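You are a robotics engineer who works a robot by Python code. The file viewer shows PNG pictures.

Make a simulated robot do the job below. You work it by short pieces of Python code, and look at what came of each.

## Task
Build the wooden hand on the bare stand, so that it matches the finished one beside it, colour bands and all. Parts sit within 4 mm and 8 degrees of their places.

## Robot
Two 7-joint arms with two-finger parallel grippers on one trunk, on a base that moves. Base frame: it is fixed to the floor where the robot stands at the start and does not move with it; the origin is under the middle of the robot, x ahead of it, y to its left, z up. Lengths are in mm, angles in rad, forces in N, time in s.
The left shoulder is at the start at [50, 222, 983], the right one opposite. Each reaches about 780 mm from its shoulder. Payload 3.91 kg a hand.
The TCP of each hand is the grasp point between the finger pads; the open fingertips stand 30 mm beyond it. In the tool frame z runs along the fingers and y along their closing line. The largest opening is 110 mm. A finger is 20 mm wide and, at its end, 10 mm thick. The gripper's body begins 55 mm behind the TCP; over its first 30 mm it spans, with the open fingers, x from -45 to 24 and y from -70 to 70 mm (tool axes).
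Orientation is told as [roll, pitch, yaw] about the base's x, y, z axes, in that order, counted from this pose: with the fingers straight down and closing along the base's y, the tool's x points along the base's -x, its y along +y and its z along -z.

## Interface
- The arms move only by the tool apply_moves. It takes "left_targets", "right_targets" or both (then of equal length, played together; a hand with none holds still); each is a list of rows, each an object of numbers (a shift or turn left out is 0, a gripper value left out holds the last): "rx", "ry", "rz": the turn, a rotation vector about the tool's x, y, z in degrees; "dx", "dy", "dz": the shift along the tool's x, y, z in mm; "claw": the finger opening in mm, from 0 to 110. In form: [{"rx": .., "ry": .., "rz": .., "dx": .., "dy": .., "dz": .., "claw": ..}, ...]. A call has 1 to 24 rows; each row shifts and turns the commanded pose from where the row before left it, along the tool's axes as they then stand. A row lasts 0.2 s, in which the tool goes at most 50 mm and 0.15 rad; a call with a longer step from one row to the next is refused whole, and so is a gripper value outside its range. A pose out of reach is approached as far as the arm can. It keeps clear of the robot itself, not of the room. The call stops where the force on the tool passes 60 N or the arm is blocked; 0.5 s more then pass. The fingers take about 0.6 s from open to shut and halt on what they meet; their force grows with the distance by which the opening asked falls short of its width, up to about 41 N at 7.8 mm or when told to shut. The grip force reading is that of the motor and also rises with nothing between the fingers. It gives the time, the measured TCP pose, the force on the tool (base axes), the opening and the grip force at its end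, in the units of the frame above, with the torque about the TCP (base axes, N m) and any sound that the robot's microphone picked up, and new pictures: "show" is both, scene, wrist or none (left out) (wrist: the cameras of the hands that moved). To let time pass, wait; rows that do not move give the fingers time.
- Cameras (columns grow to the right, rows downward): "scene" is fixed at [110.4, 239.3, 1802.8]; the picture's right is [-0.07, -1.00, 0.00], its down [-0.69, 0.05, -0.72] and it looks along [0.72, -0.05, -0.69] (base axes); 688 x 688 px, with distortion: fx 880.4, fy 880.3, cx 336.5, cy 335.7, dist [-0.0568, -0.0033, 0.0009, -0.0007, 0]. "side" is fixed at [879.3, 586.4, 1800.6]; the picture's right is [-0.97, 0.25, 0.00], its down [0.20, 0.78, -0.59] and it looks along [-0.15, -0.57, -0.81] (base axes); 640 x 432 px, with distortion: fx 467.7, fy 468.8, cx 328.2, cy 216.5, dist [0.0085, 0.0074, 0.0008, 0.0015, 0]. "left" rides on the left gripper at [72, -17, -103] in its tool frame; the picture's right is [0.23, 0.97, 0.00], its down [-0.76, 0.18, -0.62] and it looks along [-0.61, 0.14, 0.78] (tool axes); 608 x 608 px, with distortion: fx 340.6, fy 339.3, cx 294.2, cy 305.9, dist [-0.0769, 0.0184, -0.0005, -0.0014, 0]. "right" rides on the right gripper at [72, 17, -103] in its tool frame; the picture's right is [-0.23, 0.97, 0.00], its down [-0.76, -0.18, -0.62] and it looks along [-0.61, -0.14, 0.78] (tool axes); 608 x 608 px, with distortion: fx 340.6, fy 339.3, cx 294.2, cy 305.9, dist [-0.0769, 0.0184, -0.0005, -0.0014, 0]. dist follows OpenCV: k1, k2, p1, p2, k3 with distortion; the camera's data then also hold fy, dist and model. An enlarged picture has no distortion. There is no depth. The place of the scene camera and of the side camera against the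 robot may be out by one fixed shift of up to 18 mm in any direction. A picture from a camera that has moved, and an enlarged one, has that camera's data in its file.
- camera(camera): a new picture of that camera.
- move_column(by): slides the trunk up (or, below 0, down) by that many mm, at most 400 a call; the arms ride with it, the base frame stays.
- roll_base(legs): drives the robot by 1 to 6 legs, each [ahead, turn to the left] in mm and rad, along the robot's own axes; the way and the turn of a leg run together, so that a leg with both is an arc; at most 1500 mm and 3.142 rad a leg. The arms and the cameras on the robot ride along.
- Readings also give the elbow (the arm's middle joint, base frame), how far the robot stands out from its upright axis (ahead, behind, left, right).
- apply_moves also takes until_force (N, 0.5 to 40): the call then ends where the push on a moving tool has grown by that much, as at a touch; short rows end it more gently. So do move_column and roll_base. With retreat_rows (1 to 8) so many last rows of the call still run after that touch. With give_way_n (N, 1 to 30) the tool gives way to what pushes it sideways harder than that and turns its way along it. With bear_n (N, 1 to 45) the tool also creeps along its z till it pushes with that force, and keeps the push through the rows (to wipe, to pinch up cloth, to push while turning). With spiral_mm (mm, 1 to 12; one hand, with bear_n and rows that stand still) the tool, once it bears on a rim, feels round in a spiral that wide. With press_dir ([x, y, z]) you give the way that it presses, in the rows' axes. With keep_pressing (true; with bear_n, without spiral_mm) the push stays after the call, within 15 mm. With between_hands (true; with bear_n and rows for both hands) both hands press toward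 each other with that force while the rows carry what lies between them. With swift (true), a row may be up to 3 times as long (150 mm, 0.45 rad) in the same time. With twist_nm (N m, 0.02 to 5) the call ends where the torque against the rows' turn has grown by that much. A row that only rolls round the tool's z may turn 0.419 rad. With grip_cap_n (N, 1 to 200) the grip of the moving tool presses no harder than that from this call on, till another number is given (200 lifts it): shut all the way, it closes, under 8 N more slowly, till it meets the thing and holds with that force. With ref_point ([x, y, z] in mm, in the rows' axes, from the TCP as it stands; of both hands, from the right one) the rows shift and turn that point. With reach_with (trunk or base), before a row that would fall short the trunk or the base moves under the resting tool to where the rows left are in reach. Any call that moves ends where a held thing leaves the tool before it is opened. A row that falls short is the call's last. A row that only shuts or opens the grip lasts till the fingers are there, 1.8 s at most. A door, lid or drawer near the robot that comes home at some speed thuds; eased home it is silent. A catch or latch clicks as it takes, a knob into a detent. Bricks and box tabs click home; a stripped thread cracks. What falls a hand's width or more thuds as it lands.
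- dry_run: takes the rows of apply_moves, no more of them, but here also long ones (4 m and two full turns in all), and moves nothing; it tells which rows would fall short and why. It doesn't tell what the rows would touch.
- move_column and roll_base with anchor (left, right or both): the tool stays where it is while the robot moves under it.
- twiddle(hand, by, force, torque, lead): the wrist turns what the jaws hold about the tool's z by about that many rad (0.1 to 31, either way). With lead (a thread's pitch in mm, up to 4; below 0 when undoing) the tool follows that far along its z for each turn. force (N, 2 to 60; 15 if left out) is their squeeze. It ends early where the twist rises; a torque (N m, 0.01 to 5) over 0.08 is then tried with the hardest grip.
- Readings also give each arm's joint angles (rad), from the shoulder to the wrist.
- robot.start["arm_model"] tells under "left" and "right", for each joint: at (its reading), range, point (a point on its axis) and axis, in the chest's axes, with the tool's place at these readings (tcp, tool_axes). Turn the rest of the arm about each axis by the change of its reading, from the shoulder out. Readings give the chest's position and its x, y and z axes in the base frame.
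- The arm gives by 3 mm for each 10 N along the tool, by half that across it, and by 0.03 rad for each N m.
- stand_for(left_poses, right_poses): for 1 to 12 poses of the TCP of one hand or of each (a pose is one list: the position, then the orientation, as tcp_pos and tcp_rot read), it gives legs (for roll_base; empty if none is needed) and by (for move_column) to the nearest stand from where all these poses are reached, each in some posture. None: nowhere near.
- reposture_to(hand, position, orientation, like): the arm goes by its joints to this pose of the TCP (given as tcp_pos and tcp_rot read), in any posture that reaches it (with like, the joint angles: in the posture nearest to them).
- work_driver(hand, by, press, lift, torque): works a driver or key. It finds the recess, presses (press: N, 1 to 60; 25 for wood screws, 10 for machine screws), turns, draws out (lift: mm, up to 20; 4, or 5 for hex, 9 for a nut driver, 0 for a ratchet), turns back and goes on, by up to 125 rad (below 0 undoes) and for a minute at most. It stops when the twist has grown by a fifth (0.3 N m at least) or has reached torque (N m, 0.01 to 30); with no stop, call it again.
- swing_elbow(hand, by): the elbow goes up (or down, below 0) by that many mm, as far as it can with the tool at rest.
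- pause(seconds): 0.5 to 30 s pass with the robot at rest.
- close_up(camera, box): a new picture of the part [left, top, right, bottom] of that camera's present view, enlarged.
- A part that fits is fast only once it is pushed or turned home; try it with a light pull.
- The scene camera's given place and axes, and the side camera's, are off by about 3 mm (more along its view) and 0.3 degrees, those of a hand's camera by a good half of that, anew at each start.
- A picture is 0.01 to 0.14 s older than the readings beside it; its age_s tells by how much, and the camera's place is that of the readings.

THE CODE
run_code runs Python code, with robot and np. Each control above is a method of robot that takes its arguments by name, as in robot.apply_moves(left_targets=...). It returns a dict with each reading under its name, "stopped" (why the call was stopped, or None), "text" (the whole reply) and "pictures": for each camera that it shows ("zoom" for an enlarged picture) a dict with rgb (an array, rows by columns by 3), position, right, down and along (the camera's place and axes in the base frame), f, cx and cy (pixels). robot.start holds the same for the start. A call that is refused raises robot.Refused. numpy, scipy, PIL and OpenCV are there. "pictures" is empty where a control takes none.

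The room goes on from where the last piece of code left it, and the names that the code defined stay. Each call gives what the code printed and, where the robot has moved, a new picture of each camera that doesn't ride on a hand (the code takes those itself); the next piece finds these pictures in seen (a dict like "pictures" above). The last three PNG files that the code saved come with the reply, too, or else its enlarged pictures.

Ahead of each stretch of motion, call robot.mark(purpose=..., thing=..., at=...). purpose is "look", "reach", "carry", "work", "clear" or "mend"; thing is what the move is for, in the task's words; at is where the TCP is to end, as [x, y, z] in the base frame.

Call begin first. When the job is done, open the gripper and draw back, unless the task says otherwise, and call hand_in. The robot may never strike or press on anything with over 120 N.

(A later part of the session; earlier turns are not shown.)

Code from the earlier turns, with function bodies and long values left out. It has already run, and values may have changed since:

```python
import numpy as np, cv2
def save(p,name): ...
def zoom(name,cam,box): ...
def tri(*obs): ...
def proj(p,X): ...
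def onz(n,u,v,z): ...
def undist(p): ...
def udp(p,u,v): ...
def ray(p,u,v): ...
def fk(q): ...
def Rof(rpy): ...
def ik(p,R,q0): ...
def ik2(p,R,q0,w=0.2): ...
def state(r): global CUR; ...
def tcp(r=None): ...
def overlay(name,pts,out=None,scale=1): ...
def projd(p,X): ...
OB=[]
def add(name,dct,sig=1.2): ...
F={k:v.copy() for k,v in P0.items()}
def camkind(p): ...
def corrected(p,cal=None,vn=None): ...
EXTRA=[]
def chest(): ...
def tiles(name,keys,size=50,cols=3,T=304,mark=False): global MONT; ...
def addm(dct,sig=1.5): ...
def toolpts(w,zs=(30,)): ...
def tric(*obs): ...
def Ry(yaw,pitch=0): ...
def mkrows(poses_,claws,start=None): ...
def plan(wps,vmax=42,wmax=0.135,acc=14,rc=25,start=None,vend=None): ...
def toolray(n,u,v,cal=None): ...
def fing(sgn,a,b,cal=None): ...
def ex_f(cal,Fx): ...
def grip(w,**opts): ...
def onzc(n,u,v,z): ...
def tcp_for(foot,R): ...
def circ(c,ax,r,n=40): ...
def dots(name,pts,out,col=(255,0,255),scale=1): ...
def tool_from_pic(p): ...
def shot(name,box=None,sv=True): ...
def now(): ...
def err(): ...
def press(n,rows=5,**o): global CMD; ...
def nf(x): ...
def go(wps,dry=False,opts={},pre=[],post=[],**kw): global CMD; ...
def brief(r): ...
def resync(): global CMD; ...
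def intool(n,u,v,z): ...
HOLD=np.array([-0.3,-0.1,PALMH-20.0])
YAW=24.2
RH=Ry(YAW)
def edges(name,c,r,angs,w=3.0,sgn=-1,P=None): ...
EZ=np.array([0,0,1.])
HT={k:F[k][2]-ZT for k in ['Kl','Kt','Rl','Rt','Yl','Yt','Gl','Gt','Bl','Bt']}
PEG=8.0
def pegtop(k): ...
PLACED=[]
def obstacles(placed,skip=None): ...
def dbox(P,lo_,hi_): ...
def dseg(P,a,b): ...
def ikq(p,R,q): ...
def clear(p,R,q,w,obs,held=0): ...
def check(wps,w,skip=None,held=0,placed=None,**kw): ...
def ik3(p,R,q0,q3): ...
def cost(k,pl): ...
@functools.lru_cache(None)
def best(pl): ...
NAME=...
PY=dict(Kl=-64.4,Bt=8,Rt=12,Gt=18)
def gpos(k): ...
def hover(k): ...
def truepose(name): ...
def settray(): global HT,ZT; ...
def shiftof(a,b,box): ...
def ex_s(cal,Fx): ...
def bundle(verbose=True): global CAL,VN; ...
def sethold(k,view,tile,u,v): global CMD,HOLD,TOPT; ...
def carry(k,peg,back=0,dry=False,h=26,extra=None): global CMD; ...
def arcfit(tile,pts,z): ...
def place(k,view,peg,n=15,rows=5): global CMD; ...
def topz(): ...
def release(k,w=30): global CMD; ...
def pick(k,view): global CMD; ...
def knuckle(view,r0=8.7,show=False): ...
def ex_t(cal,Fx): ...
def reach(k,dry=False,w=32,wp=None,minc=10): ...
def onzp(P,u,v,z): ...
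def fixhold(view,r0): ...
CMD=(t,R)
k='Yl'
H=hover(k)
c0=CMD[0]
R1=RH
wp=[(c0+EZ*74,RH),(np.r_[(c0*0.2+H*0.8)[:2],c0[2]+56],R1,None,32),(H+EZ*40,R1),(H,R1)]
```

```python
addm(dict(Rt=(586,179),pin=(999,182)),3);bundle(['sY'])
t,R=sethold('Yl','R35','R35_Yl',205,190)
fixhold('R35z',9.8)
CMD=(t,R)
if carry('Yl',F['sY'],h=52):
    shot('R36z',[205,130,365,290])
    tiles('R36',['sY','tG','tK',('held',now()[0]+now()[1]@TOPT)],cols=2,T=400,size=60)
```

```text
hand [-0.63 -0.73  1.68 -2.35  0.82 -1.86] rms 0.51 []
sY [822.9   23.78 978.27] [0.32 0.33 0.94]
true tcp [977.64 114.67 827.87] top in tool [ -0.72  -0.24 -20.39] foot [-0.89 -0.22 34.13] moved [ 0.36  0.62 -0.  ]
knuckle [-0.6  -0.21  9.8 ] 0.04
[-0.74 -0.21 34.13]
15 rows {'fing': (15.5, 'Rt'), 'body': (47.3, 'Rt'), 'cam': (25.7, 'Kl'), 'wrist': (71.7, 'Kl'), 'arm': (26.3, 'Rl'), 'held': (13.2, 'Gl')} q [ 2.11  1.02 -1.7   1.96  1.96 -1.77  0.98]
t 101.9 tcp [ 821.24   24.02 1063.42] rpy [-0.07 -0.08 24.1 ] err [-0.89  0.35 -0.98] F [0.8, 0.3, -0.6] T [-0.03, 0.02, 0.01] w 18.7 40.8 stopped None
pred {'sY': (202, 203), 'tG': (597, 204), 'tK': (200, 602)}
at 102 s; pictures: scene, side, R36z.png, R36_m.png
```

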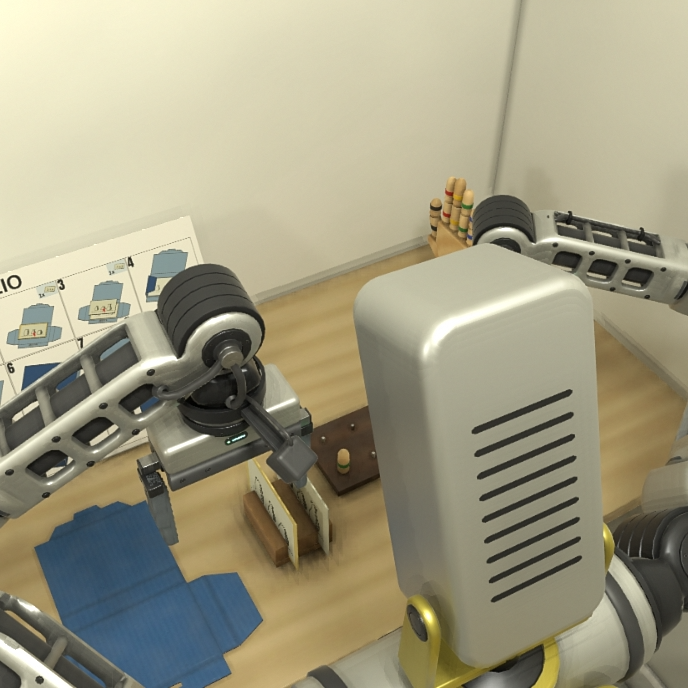

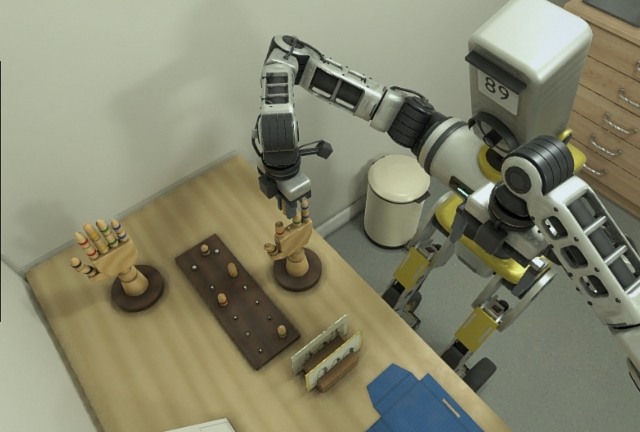

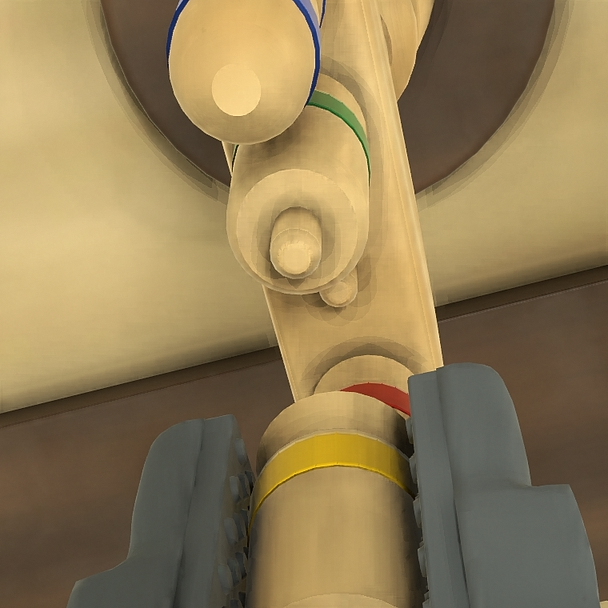

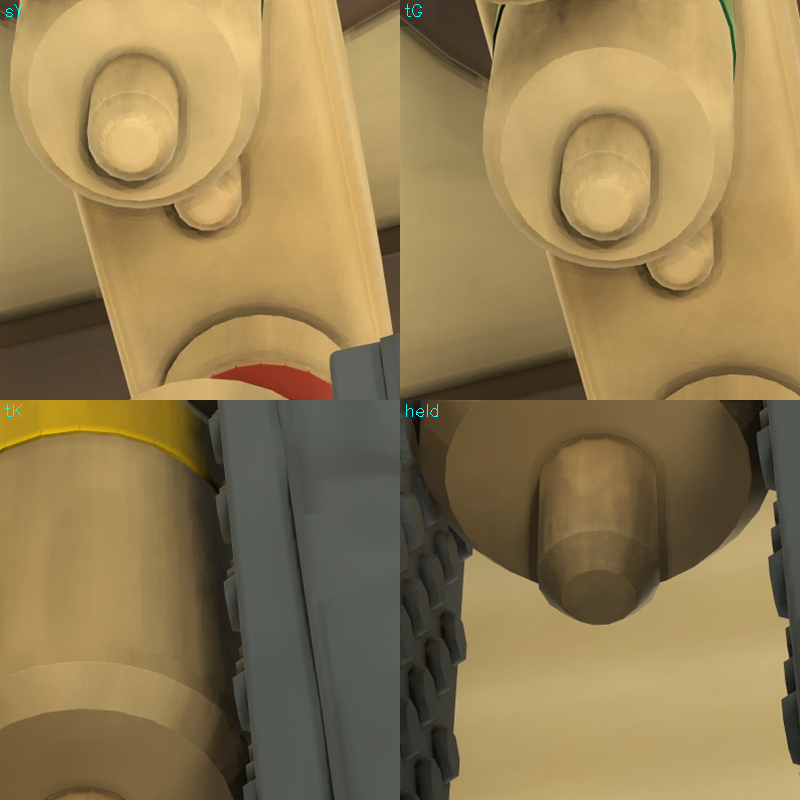

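```python
addm(dict(sY=(207,201),tG=(602,207)),2);bundle(['sY','tG'])
def place2(k,view,peg,n=13,rows=5):
    global CMD
    t,R=truepose(view);CMD=(t,R);f=t+R@HOLD-peg;print('foot-peg',f)
    r=go([(tcp_for(peg+EZ*(f[2]-7),RH),RH,5),(tcp_for(peg+EZ*1.5,RH),RH,5)],vend=4,rc=3,opts=dict(until_force=8))
    if r['stopped']:
        t,R=now();print('foot-peg',t+R@HOLD-peg);return
    robot.mark(purpose='work',thing=NAME[k],at=list(tcp_for(peg-EZ*PEG,RH)))
    r=press(n,rows=rows);t,R=now();print('foot-peg',t+R@HOLD-peg);return r
place2('Yl','R36',F['sY'])
zoom('d_37','side',[252,190,332,270])
```

```text
hand [-0.63 -0.72  1.68 -2.31  0.81 -1.82] rms 0.52 []
sY [822.87  23.81 978.2 ] [0.32 0.33 0.94]
tG [ 802.82   14.84 1021.72] [0.34 0.32 0.94]
foot-peg [-0.79 -0.01 51.14]
t 104.4 tcp [ 824.25   23.08 1013.16] rpy [-0.02 -0.05 24.09] err [ 2.15 -0.62 -0.66] F [-0.1, -0.3, 0.2] T [0.01, -0.02, 0.0] w 18.7 40.7 stopped None
t 105.6 tcp [ 824.01   23.57 1002.3 ] rpy [-0.11 -0.21 24.04] err [0. 0. 0.] F [0.1, -1.3, 14.3] T [-0.12, 0.1, 0.02] w 18.7 41.2 stopped None
   > right_mean force: [0.38, -0.04, 7.14]
   > heard: snap
foot-peg [  2.04  -0.14 -10.02]
at 106 s; pictures: scene, side, d_37.png
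```

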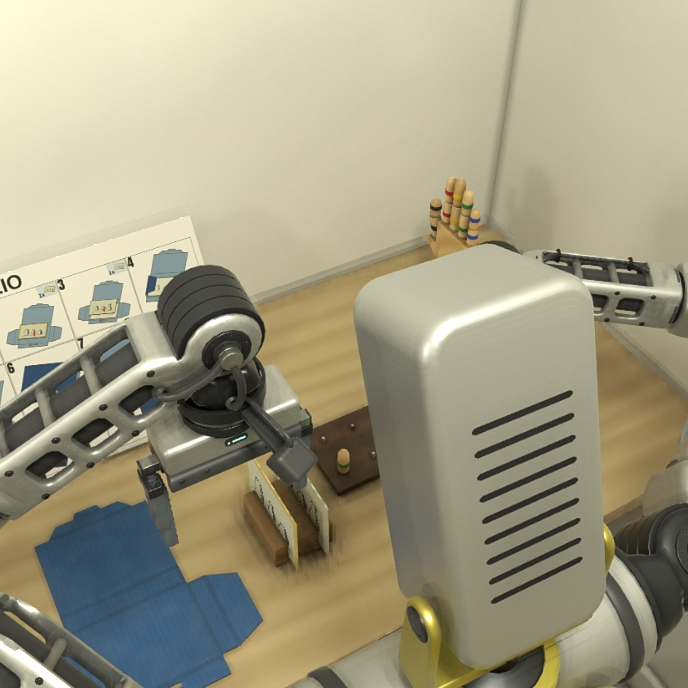

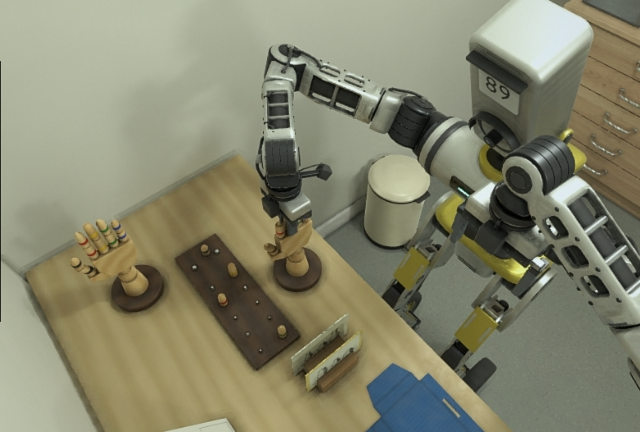

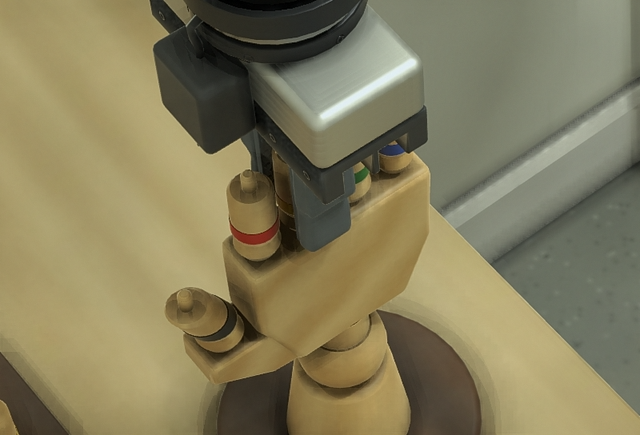

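```python
PLACED.append('Yl');OB.extend([('tK','d_37',184,293,2),('tR','d_37',247,175,2)])
release('Yl',30)
F['tY']=F['sY']+EZ*(HT['Yl']-PEG)
tiles('R37',['tY','tG'],T=400,size=60)
k='Gt';PY['Gt']=YAW;H=hover(k)+EZ*4;c0=CMD[0];R1=RH
wp=[(c0+EZ*84,RH),(np.r_[(c0*0.15+H*0.85)[:2],c0[2]+60],R1,None,32),(H+EZ*40,R1),(H,R1)]
b=check(wp,30,rc=35)
if min(v[0] for a,v in b.items() if a!='fing')>20:
    robot.mark(purpose='reach',thing=NAME[k],at=list(gpos(k)))
    go(wp,rc=35)
    qc=np.array(CUR['right_joint angles']);c,Rc=chest();print(qc,CUR['right_elbow'])
    for dq in (0,-0.2,-0.35,-0.5):
        q0=ik3(*now(),qc,qc[2]+dq);q=ikq(gpos(k),R1,q0)
        print('elbow z',(Rc@fk(q0)[2][3]+c)[2],q.round(2),clear(gpos(k),R1,q,32,obstacles(PLACED,k)))
```

```text
t 106.6 tcp [ 824.65   23.66 1004.04] rpy [ 0.02 -0.12 24.06] err [0.64 0.09 1.74] F [0.2, -0.2, -0.6] T [-0.03, -0.01, -0.01] w 30.2 0.1 stopped None
   > right_mean force: [-0.69, 0.07, 0.32]
pred {'tY': (197, 196), 'tG': (601, 203)}
13 rows {'fing': (4.3, 'Yl'), 'body': (26.0, 'Bt'), 'cam': (61.2, 'Bt'), 'wrist': (61.3, 'Bt'), 'arm': (41.2, 'Yl')} q [ 1.72  0.51 -1.86  1.5   1.72 -1.36  0.98]
t 109.6 tcp [876.76 178.64 887.5 ] rpy [ 0.03 -0.24 24.05] err [-4.2   0.   -0.45] F [0.2, 0.0, -0.3] T [0.01, -0.03, 0.0] w 31.7 0.0 stopped None
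[ 1.7   0.52 -1.84  1.52  1.7  -1.37  1.  ] [814.4, -97.2, 1130.4]
elbow z 1131.7034860380015 [ 1.6   0.49 -1.89  1.46  1.63 -1.27  0.98] {'fing': (51.5, 'card'), 'body': (26.5, 'card'), 'cam': (54.5, 'card'), 'wrist': (59.7, 'card'), 'arm': (-2.9, 'Rl')}
elbow z 1164.7272827175002 [ 1.72  0.44 -2.09  1.46  1.77 -1.14  0.97] {'fing': (51.5, 'card'), 'body': (26.5, 'card'), 'cam': (54.5, 'card'), 'wrist': (59.7, 'card'), 'arm': (13.1, 'Rl')}
elbow z 1189.26260431584 [ 1.81  0.38 -2.23  1.46  1.89 -1.05  0.94] {'fing': (51.5, 'card'), 'body': (26.5, 'card'), 'cam': (54.5, 'card'), 'wrist': (59.7, 'card'), 'arm': (25.1, 'Rl')}
elbow z 1213.0639063591148 [ 1.89  0.31 -2.38  1.46  2.04 -0.95  0.89] {'fing': (51.5, 'card'), 'body': (26.5, 'card'), 'cam': (54.5, 'card'), 'wrist': (59.7, 'card'), 'arm': (36.8, 'Rl')}
at 110 s; pictures: scene, side, R37_m.png
```

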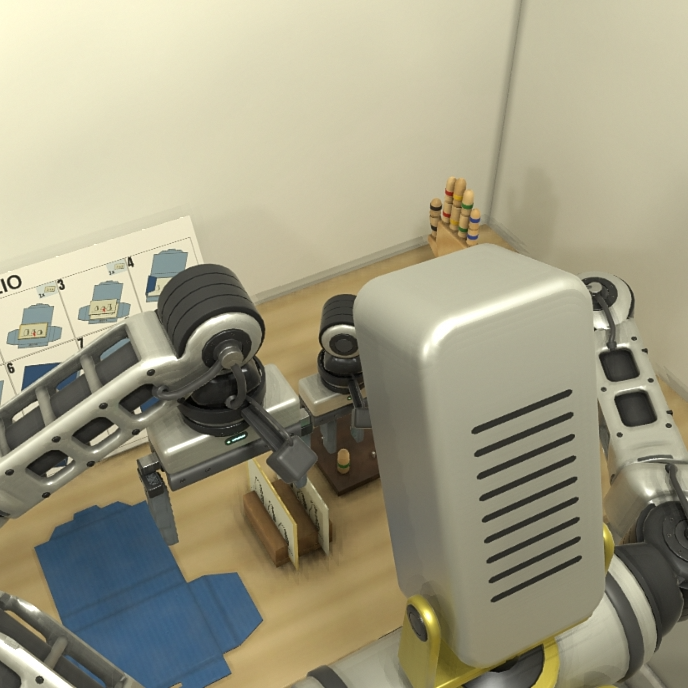

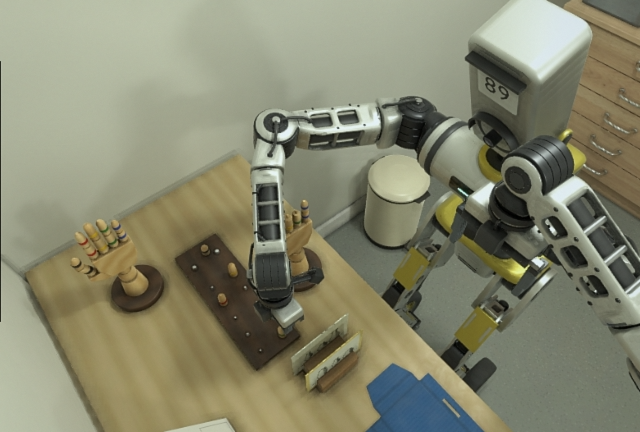

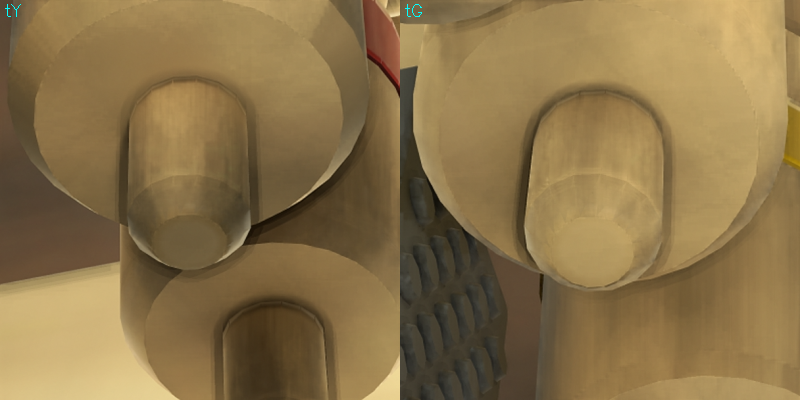

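```python
OB.extend([('tY','R37_tY',189,241,3),('tG','R37_tG',194,252,3)])
r=state(robot.swing_elbow(hand='right',by=65));brief(r);print(r['right_joint angles'],r['right_elbow'])
q=ikq(gpos('Gt'),RH,np.array(r['right_joint angles']));print(clear(gpos('Gt'),RH,q,32,obstacles(PLACED,'Gt')))
tiles('R38',['Gt','pin','Yt','Rt'],cols=2,T=304,size=50)
```

```text
t 110.6 tcp [878.58 179.86 887.77] rpy [ 0.08 -0.24 24.15] err [-2.38  1.22 -0.18] F [0.0, -0.1, 0.2] T [0.0, 0.0, 0.02] w 31.7 0.0 stopped None
[1.963, 0.396, -2.243, 1.524, 2.0, -1.108, 0.925] [798.0, -71.1, 1196.6]
{'fing': (51.5, 'card'), 'body': (26.5, 'card'), 'cam': (54.5, 'card'), 'wrist': (59.7, 'card'), 'arm': (29.9, 'Rl')}
pred {'Gt': (150, 152), 'pin': (455, 152), 'Yt': (-193, 454), 'Rt': (455, 455)}
at 111 s; pictures: scene, side, R38_m.png
```

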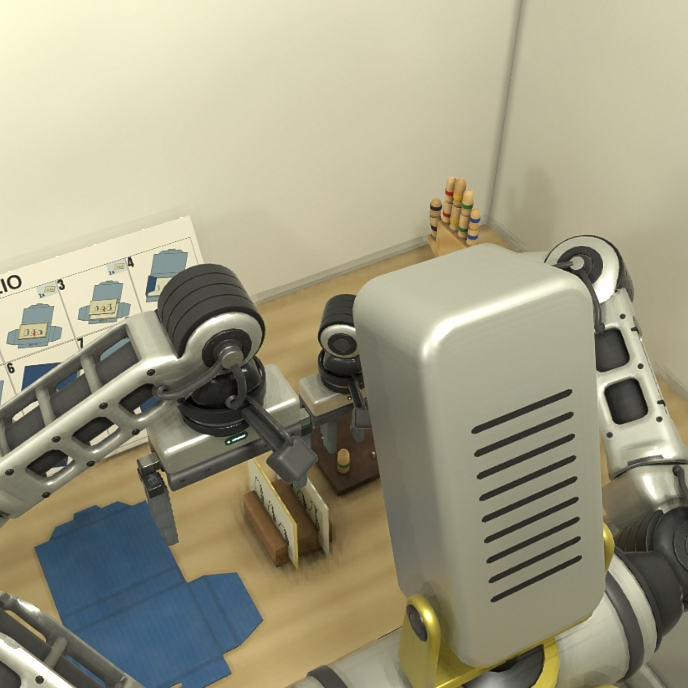

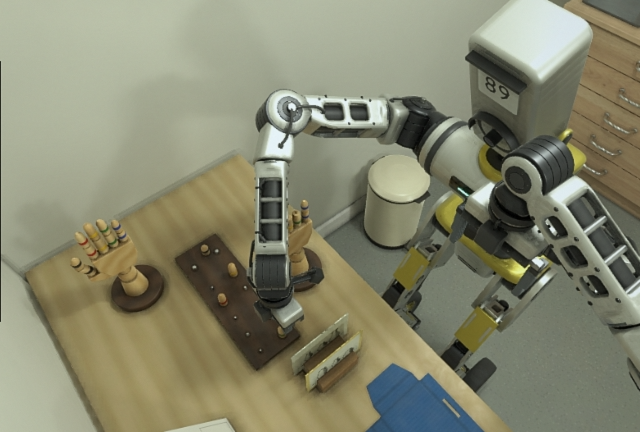

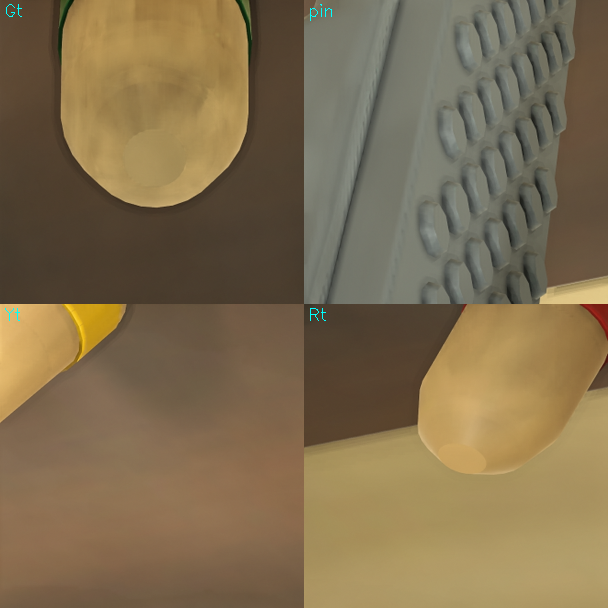

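```python
addm(dict(Gt=(156,157),Rt=(461,458)),2);bundle(['Gt','tY','tG'])
pick('Gt','R38');print(CUR['right_joint angles'],CUR['right_elbow'])
shot('R39z',[235,215,355,335])
F['pinB']=np.r_[F['Bl'][:2],F['pin'][2]]
tiles('R39',['Gt','Rt','pin'],cols=3,T=400,size=60)
```

```text
hand [-0.62 -0.69  1.71 -2.28  0.77 -1.74] rms 0.51 []
Gt [880.98 178.67 837.95] [0.32 0.35 0.9 ]
tG [ 802.89   14.87 1021.89] [0.34 0.32 0.93]
tY [ 823.01   23.79 1024.97] [0.46 0.36 0.96]
true-cmd [-2.59  0.74 -0.25]
t 112.5 tcp [880.63 179.02 828.97] rpy [-0.15  0.14 24.17] err [-0.26  0.16  1.26] F [-0.7, 2.5, 0.4] T [0.06, 0.02, -0.01] w 16.3 40.9 stopped None
   > right_mean force: [-0.23, 0.6, -0.03]
[1.775, 0.41, -2.175, 1.471, 1.838, -1.087, 0.96] [811.6, -67.0, 1147.4]
pred {'Gt': (197, 203), 'Rt': (600, 195), 'pin': (1003, 196)}
at 113 s; pictures: scene, side, R39z.png, R39_m.png
```

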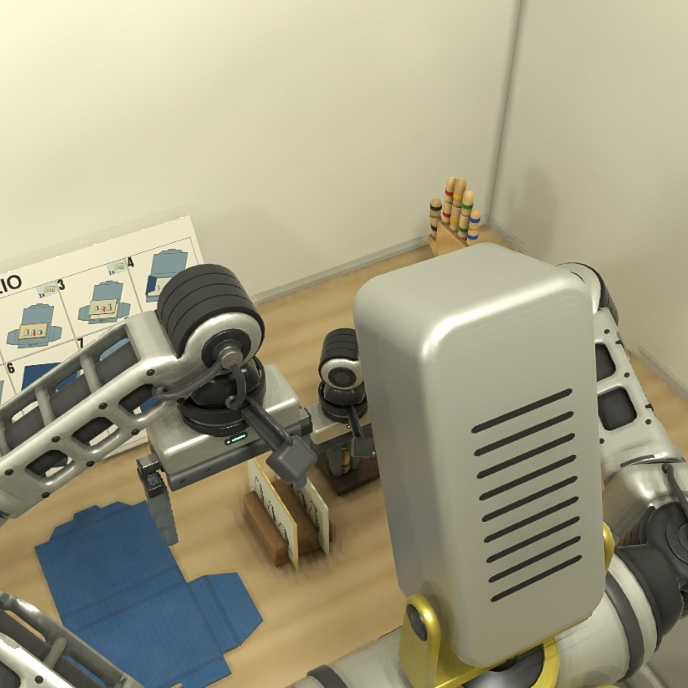

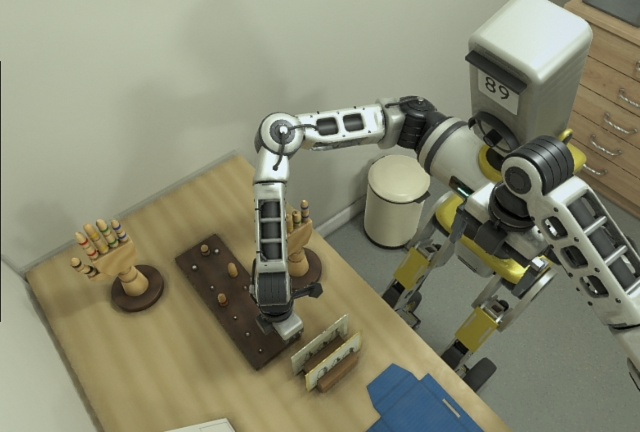

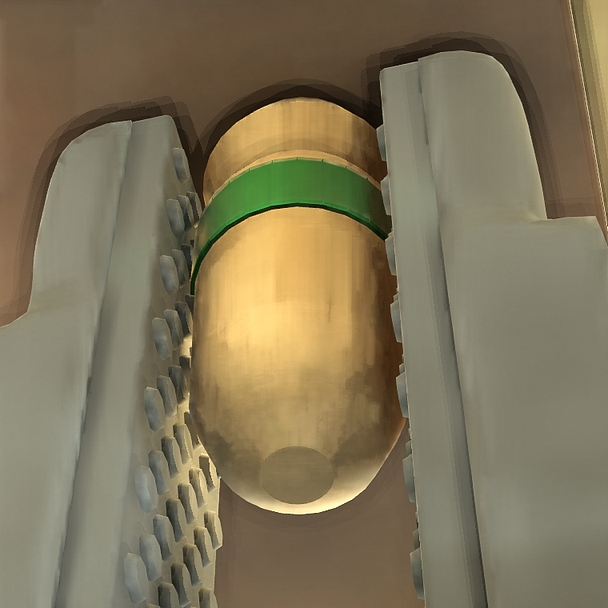

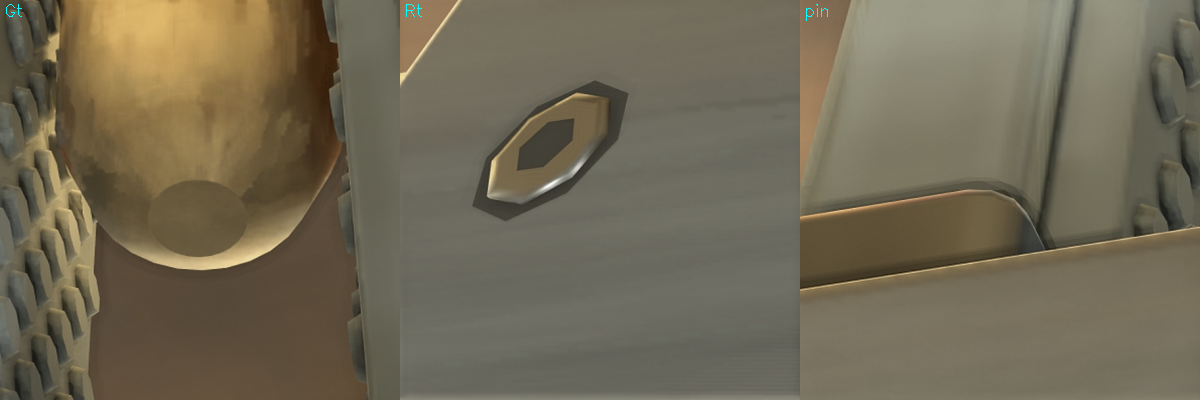

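```python
addm(dict(Gt=(197,219)),8);bundle(['tG'])
t,R=sethold('Gt','R39','R39_Gt',197,219)
fixhold('R39z',8.4)
CMD=(t,R)
H=tcp_for(F['tG']+EZ*27,RH)
wp=[(t+EZ*13,R,7),(np.r_[t[:2],1040],R),(np.r_[(t*0.65+H*0.35)[:2],H[2]+10],RH),(np.r_[(t*0.1+H*0.9)[:2],H[2]+12],RH),(H,RH)]
if carry('Gt',F['tG'],extra=wp):
    shot('R40z',[205,130,365,290])
    tiles('R40',['tG',('held',now()[0]+now()[1]@TOPT)],cols=2,T=400,size=60)
```

```text
hand [-0.62 -0.69  1.71 -2.38  0.75 -1.61] rms 0.51 []
tG [ 802.9    14.89 1021.9 ] [0.34 0.32 0.93]
true tcp [880.18 178.92 828.6 ] top in tool [-0.87 -0.63 -9.42] foot [-0.99 -0.51 34.83] moved [ 0.23  0.06 -0.  ]
knuckle [-0.43 -0.05  8.18] 0.12
[-0.71 -0.05 34.83]
14 rows {'fing': (18.9, 'Bt'), 'body': (25.7, 'card'), 'cam': (56.4, 'card'), 'wrist': (61.4, 'card'), 'arm': (26.0, 'Rl'), 'held': (16.2, 'Bt')} q [ 2.45  1.   -2.02  2.01  2.11 -1.68  0.95]
t 115.8 tcp [ 803.01   13.08 1084.94] rpy [ 0.2  -0.   24.15] err [ 0.78 -1.56  1.22] F [-0.6, -0.3, -0.4] T [0.03, 0.01, 0.03] w 16.3 40.6 stopped None
pred {'tG': (202, 198)}
at 116 s; pictures: scene, side, R40z.png, R40_m.png
```

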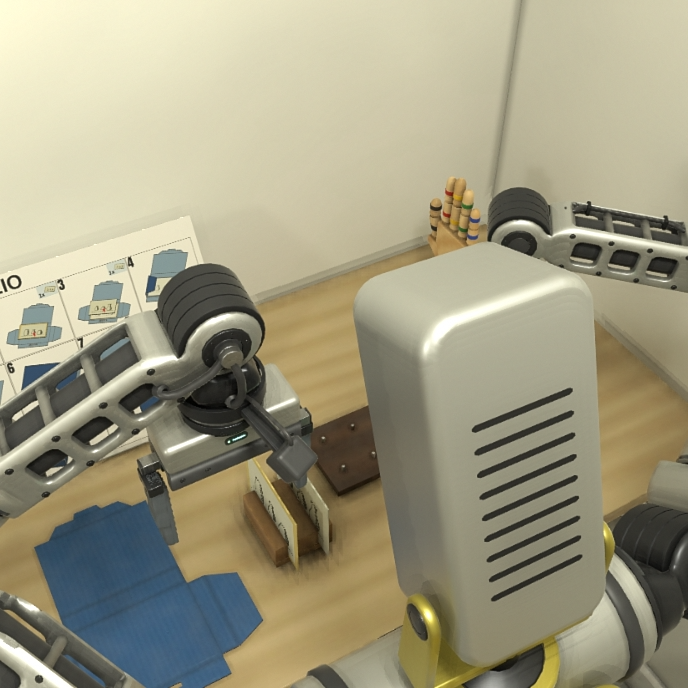

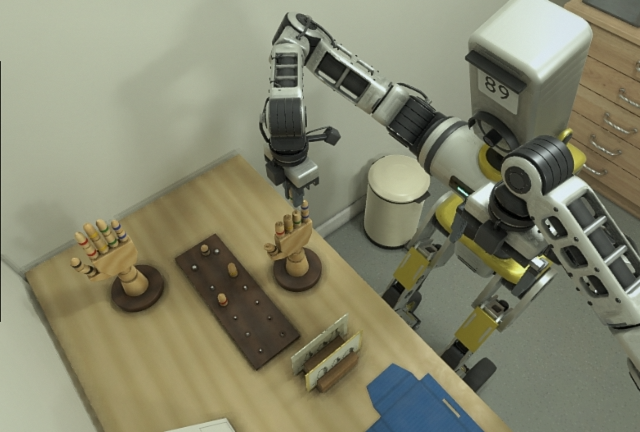

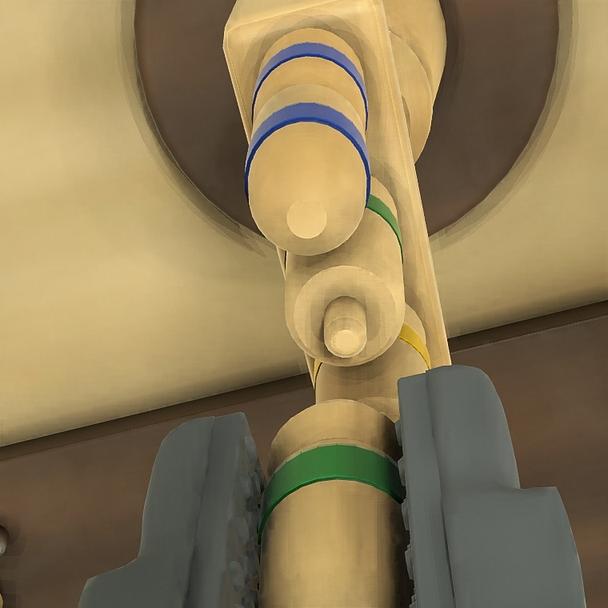

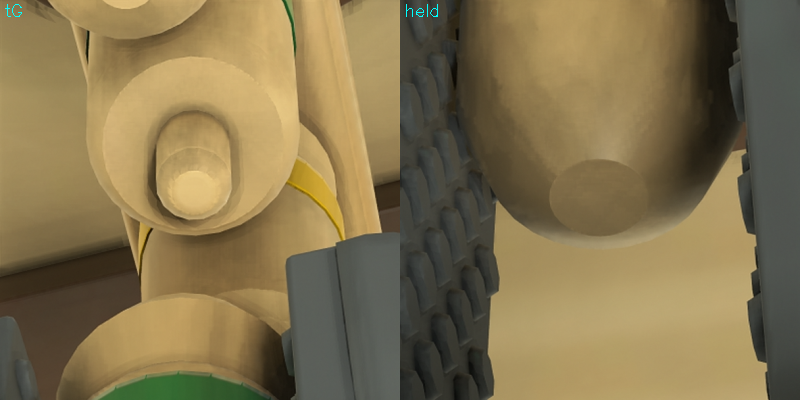

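```python
F['topB']=F['tB']+EZ*(HT['Bt']-PEG)
OB.extend([('topB','R40z',307,219,1.5),('topB','R36z',237,90,1.5),('topB','d_33',386,61,2)])
addm(dict(tG=(192,191)),2);bundle(['tG','topB','tB'])
place('Gt','R40',F['tG'],n=13)
zoom('d_41','side',[252,180,332,260])
```

```text
hand [-0.61 -0.7   1.71 -2.44  0.65 -1.69] rms 0.5 []
tB [ 782.76    5.76 1009.8 ] [0.41 0.33 1.05]
tG [ 802.88   14.83 1021.86] [0.34 0.31 0.93]
topB [ 782.45    6.12 1035.79] [0.44 0.34 1.4 ]
foot-peg [ 1.04 -0.66 28.48]
t 116.8 tcp [ 803.58   15.1  1057.42] rpy [ 0.14  0.03 24.18] err [ 1.37  0.51 -0.77] F [0.6, 0.1, -0.2] T [0.0, -0.01, 0.0] w 16.3 40.6 stopped None
t 118.1 tcp [ 803.37   15.28 1049.07] rpy [ 0.2  -0.1  24.18] err [0. 0. 0.] F [-2.4, -0.2, 7.5] T [-0.01, 0.08, 0.0] w 16.2 41.0 stopped None
   > right_mean force: [-1.46, -0.36, 5.91]
   > heard: snap
foot-peg [ 1.16  0.83 -7.61]
at 118 s; pictures: scene, side, d_41.png
```

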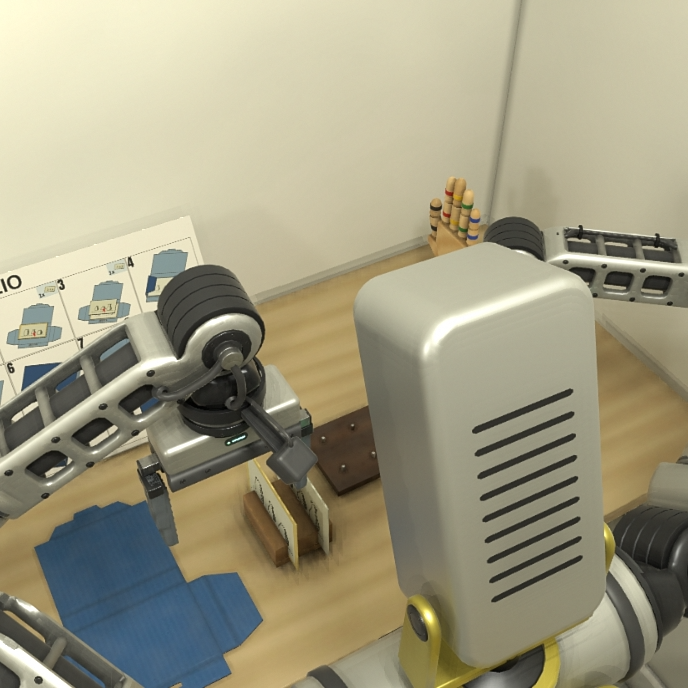

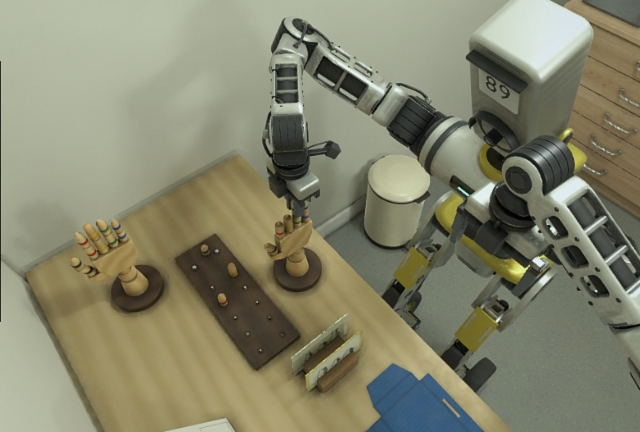

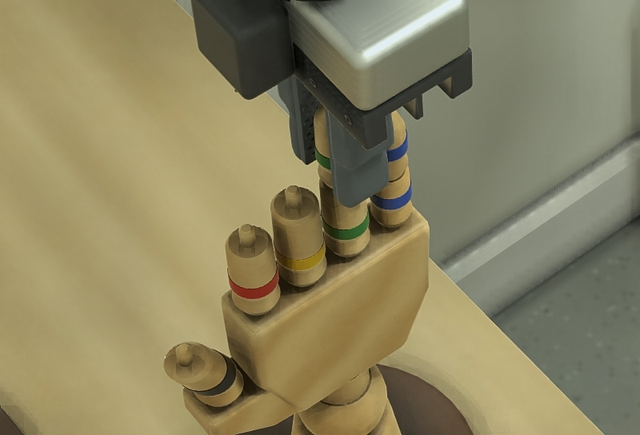

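```python
PLACED.append('Gt');OB.extend([('tK','d_41',183,348,2),('tR','d_41',246,229,2),('tY','d_41',291,190,2)])
release('Gt',28)
k='Kt';H=hover(k);c0=CMD[0];R1=RH
wp=[(c0+EZ*72,RH),(np.r_[(c0*0.5+H*0.5)[:2],c0[2]+40],R1,None,34),(H+EZ*70+(c0-H)*[.05,.05,0],R1),(H,R1)]
if reach(k,wp=wp,w=28):
    tiles('R42',['Kt','bigpin','Yt','Rt'],cols=2,T=304,size=50)
```

```text
t 119.5 tcp [ 803.44   14.99 1049.07] rpy [ 0.2  -0.02 24.15] err [ 0.07 -0.29 -0.01] F [0.2, 0.8, 0.5] T [0.02, 0.0, 0.0] w 28.4 0.1 stopped None
   > right_mean force: [-0.06, -0.19, 0.11]
15 rows {'fing': (3.9, 'Gt'), 'body': (43.1, 'Gt'), 'cam': (92.8, 'Gt'), 'wrist': (76.1, 'Gt'), 'arm': (85.6, 'model')} q [ 1.72  0.9  -2.17  1.14  1.87 -1.18  0.16]
t 122.8 tcp [1025.76  -80.26  873.15] rpy [-0.08  0.22 24.14] err [-0.24 -0.72  1.52] F [0.2, 0.9, 0.6] T [0.03, -0.01, -0.03] w 34.1 0.0 stopped None
pred {'Kt': (151, 150), 'bigpin': (455, 156), 'Yt': (152, 457), 'Rt': (602, 453)}
at 123 s; pictures: scene, side, R42_m.png
```

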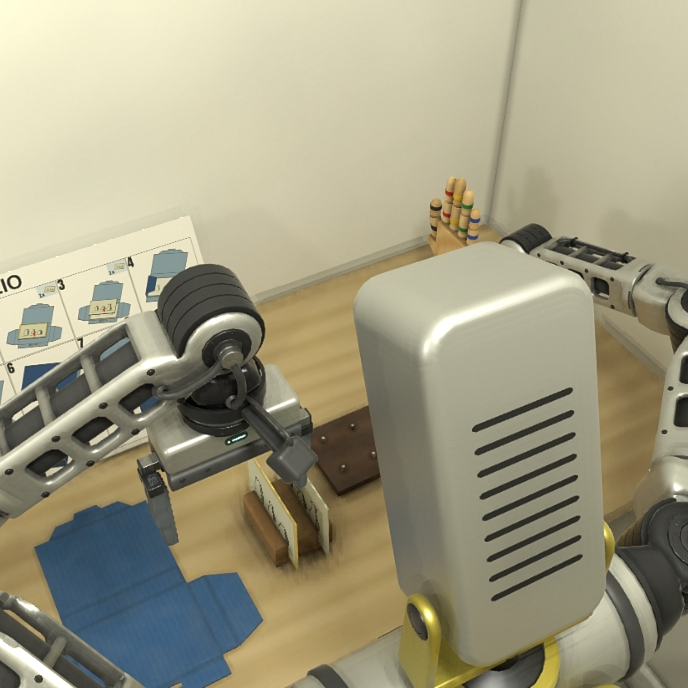

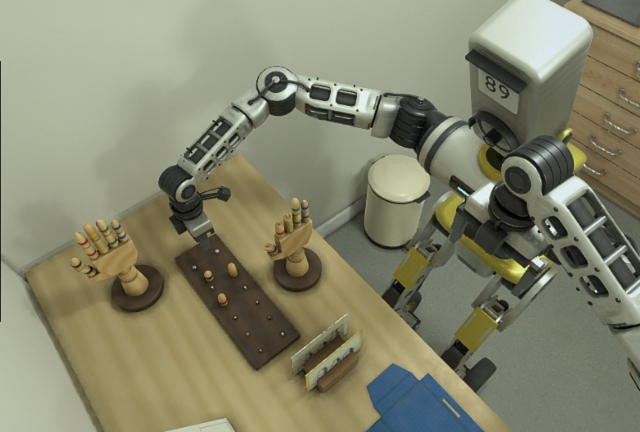

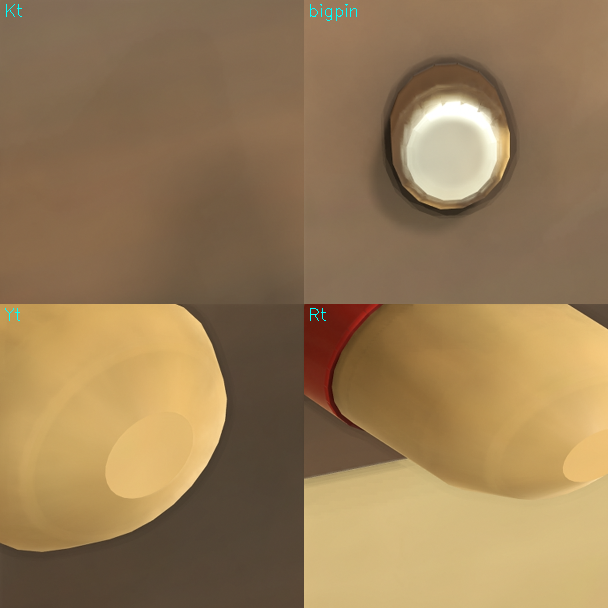

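```python
shot('R42f');zoom('d_42','side',[165,228,272,318]);print(CUR['text'][-400:])
zoom('d_42h','side',[252,185,332,300])
```

```text
es: [1.817, 0.93, -2.15, 1.175, 1.861, -1.288, 0.182]
right_elbow: [786.6, -219.4, 1139.1]
right joints allow a turn about the tool's z of: [2.793, -3.142]
trunk travel left (down, up): [-345.0, 137.0]
robot x, y, heading: [377.5, 86.1, 0.443]
stands out: [561.0, 293.0, 441.0, 519.0]
chest position: [378.0, 85.3, 1103.2]
chest axes: [[0.904, 0.4276, 0.0], [-0.4276, 0.904, 0.0], [0.0, 0.0001, 1.0]]
at 123 s; pictures: R42f.png, d_42.png, d_42h.png
```

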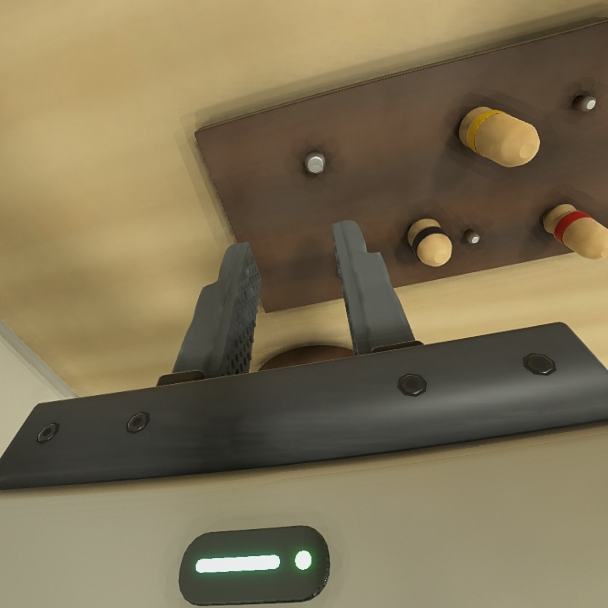

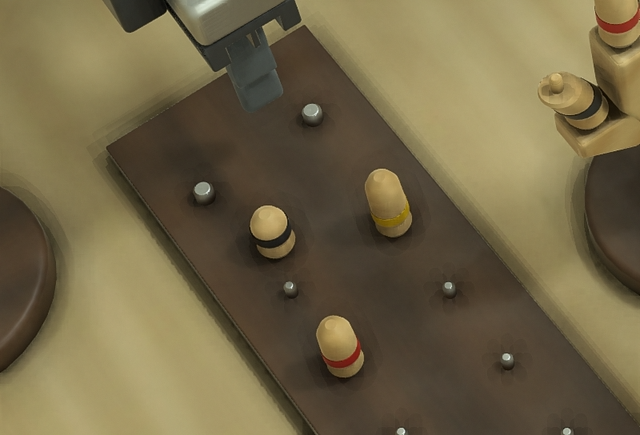

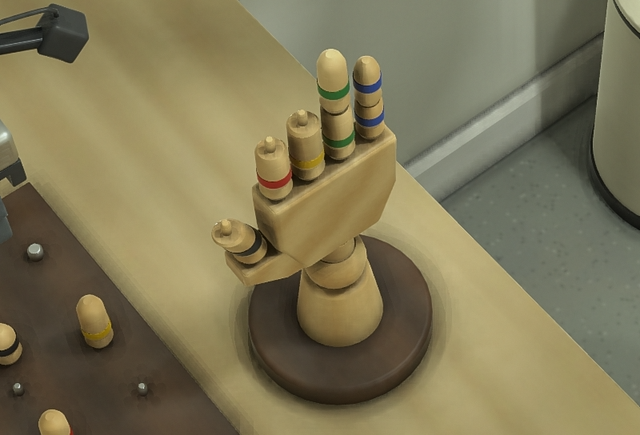

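```python
addm(dict(bigpin=(451,155),Yt=(150,455)),2)
F['Kt2']=tric(('R42f',436,254),('d_42',268,215))[0];F['pinG']=tric(('R42f',474,240),('d_42',290,286))[0];print(F['Kt2'],F['pinG'])
tiles('R42',['Kt2','pinG'],cols=2,T=304,size=50)
```

```text
[1024.79   -5.95  821.99] [1021.31   24.02  801.27]
pred {'Kt2': (150, 153), 'pinG': (454, 153)}
at 123 s; pictures: R42_m.png
```

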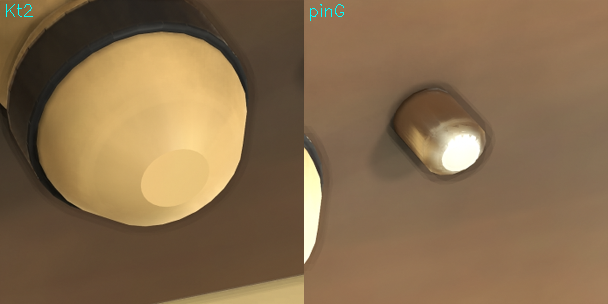

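```python
kz=F['Kt'][2]
OB[:]=[(('Kt0',)+o[1:]) if o[0]=='Kt' else o for o in OB];F['Kt0']=F['Kt'].copy()
F['Kt']=onzc('R42_Kt2',175,178,kz);print(F['Kt'],onzc('d_42',268,213,kz))
OB.extend([('Kt','R42_Kt2',175,178,2),('Kt','d_42',268,213,2)])
EXTRA.append(lambda cal,Fx:(Fx['Kt'][2]-Fx['Kt0'][2])/0.1)
bundle(['Kt']);PY['Kt']=50;R1=Ry(50)
CMD=truepose('R42');H=hover('Kt')
wp=[(H,R1,None,32)]
b=check(wp+[(gpos('Kt'),R1)],34)
robot.mark(purpose='reach',thing=NAME['Kt'],at=list(gpos('Kt')))
go(wp)
tiles('R43',['Kt','pinG','Rt','Yt'],cols=2,T=304,size=50)
```

```text
[1025.02   -4.82  825.63] [1024.11   -4.83  825.63]
hand [-0.62 -0.67  1.71 -2.35  0.62 -1.56] rms 0.5 []
Kt [1024.92   -4.69  825.7 ] [0.4  0.42 0.91]
7 rows {'fing': (6.9, 'Kt'), 'body': (40.4, 'Yt'), 'cam': (87.0, 'Yt'), 'wrist': (82.7, 'model'), 'arm': (85.0, 'model')} q [ 1.67  0.75 -2.1   1.09  1.87 -1.2  -0.16]
t 124.4 tcp [1023.8    -5.7   871.52] rpy [-0.35 -0.25 50.22] err [-1.12 -1.01 -0.18] F [0.4, 0.2, 0.0] T [-0.01, 0.0, 0.0] w 32.0 0.1 stopped None
pred {'Kt': (152, 149), 'pinG': (455, 151), 'Rt': (153, 457), 'Yt': (456, 459)}
at 124 s; pictures: scene, side, R43_m.png
```

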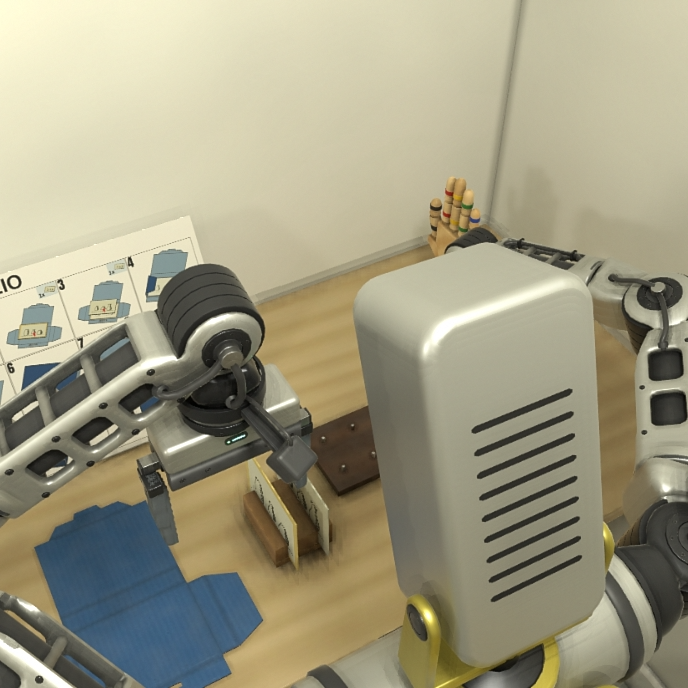

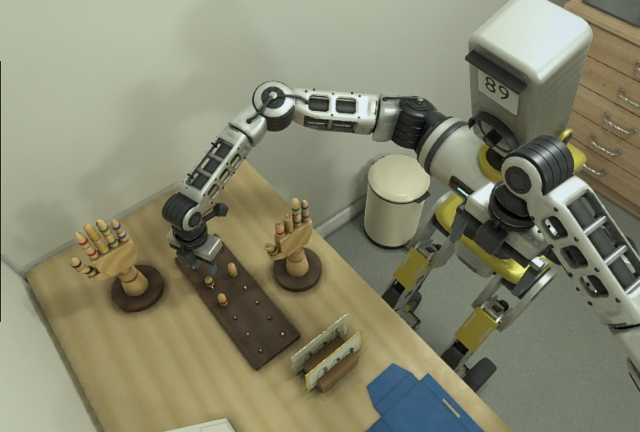

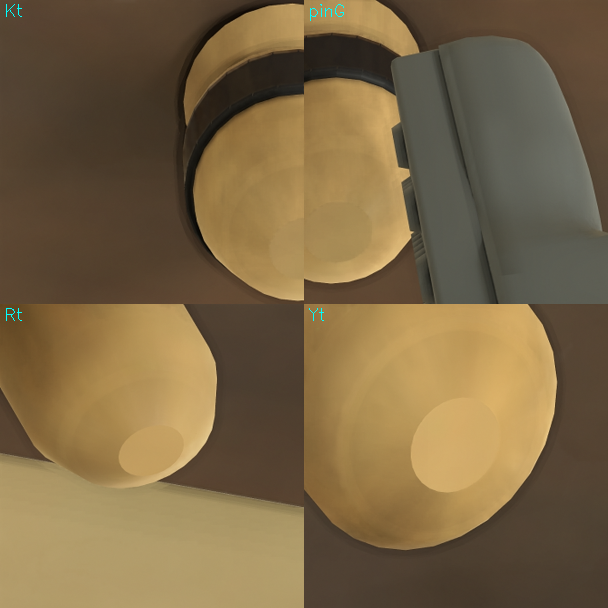

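```python
addm(dict(Rt=(151,451),Yt=(454,445)),2)
print(onzc('R43_pinG',338-304,231,kz))
shot('R43a',[260,170,400,310]);zoom('d_43','side',[175,245,255,305])
r=state(robot.pause(seconds=1.5));brief(r)
shot('R43b',[260,170,400,310])
```

```text
[1024.51   10.71  825.63]
t 125.9 tcp [1023.77   -5.5   871.62] rpy [-0.34 -0.25 50.12] err [-1.15 -0.81 -0.08] F [0.0, 0.7, -0.7] T [-0.01, -0.02, -0.02] w 32.0 0.0 stopped None
   > right_mean force: [-0.05, -0.05, 0.16]
at 126 s; pictures: scene, side, R43a.png, d_43.png, R43b.png
```

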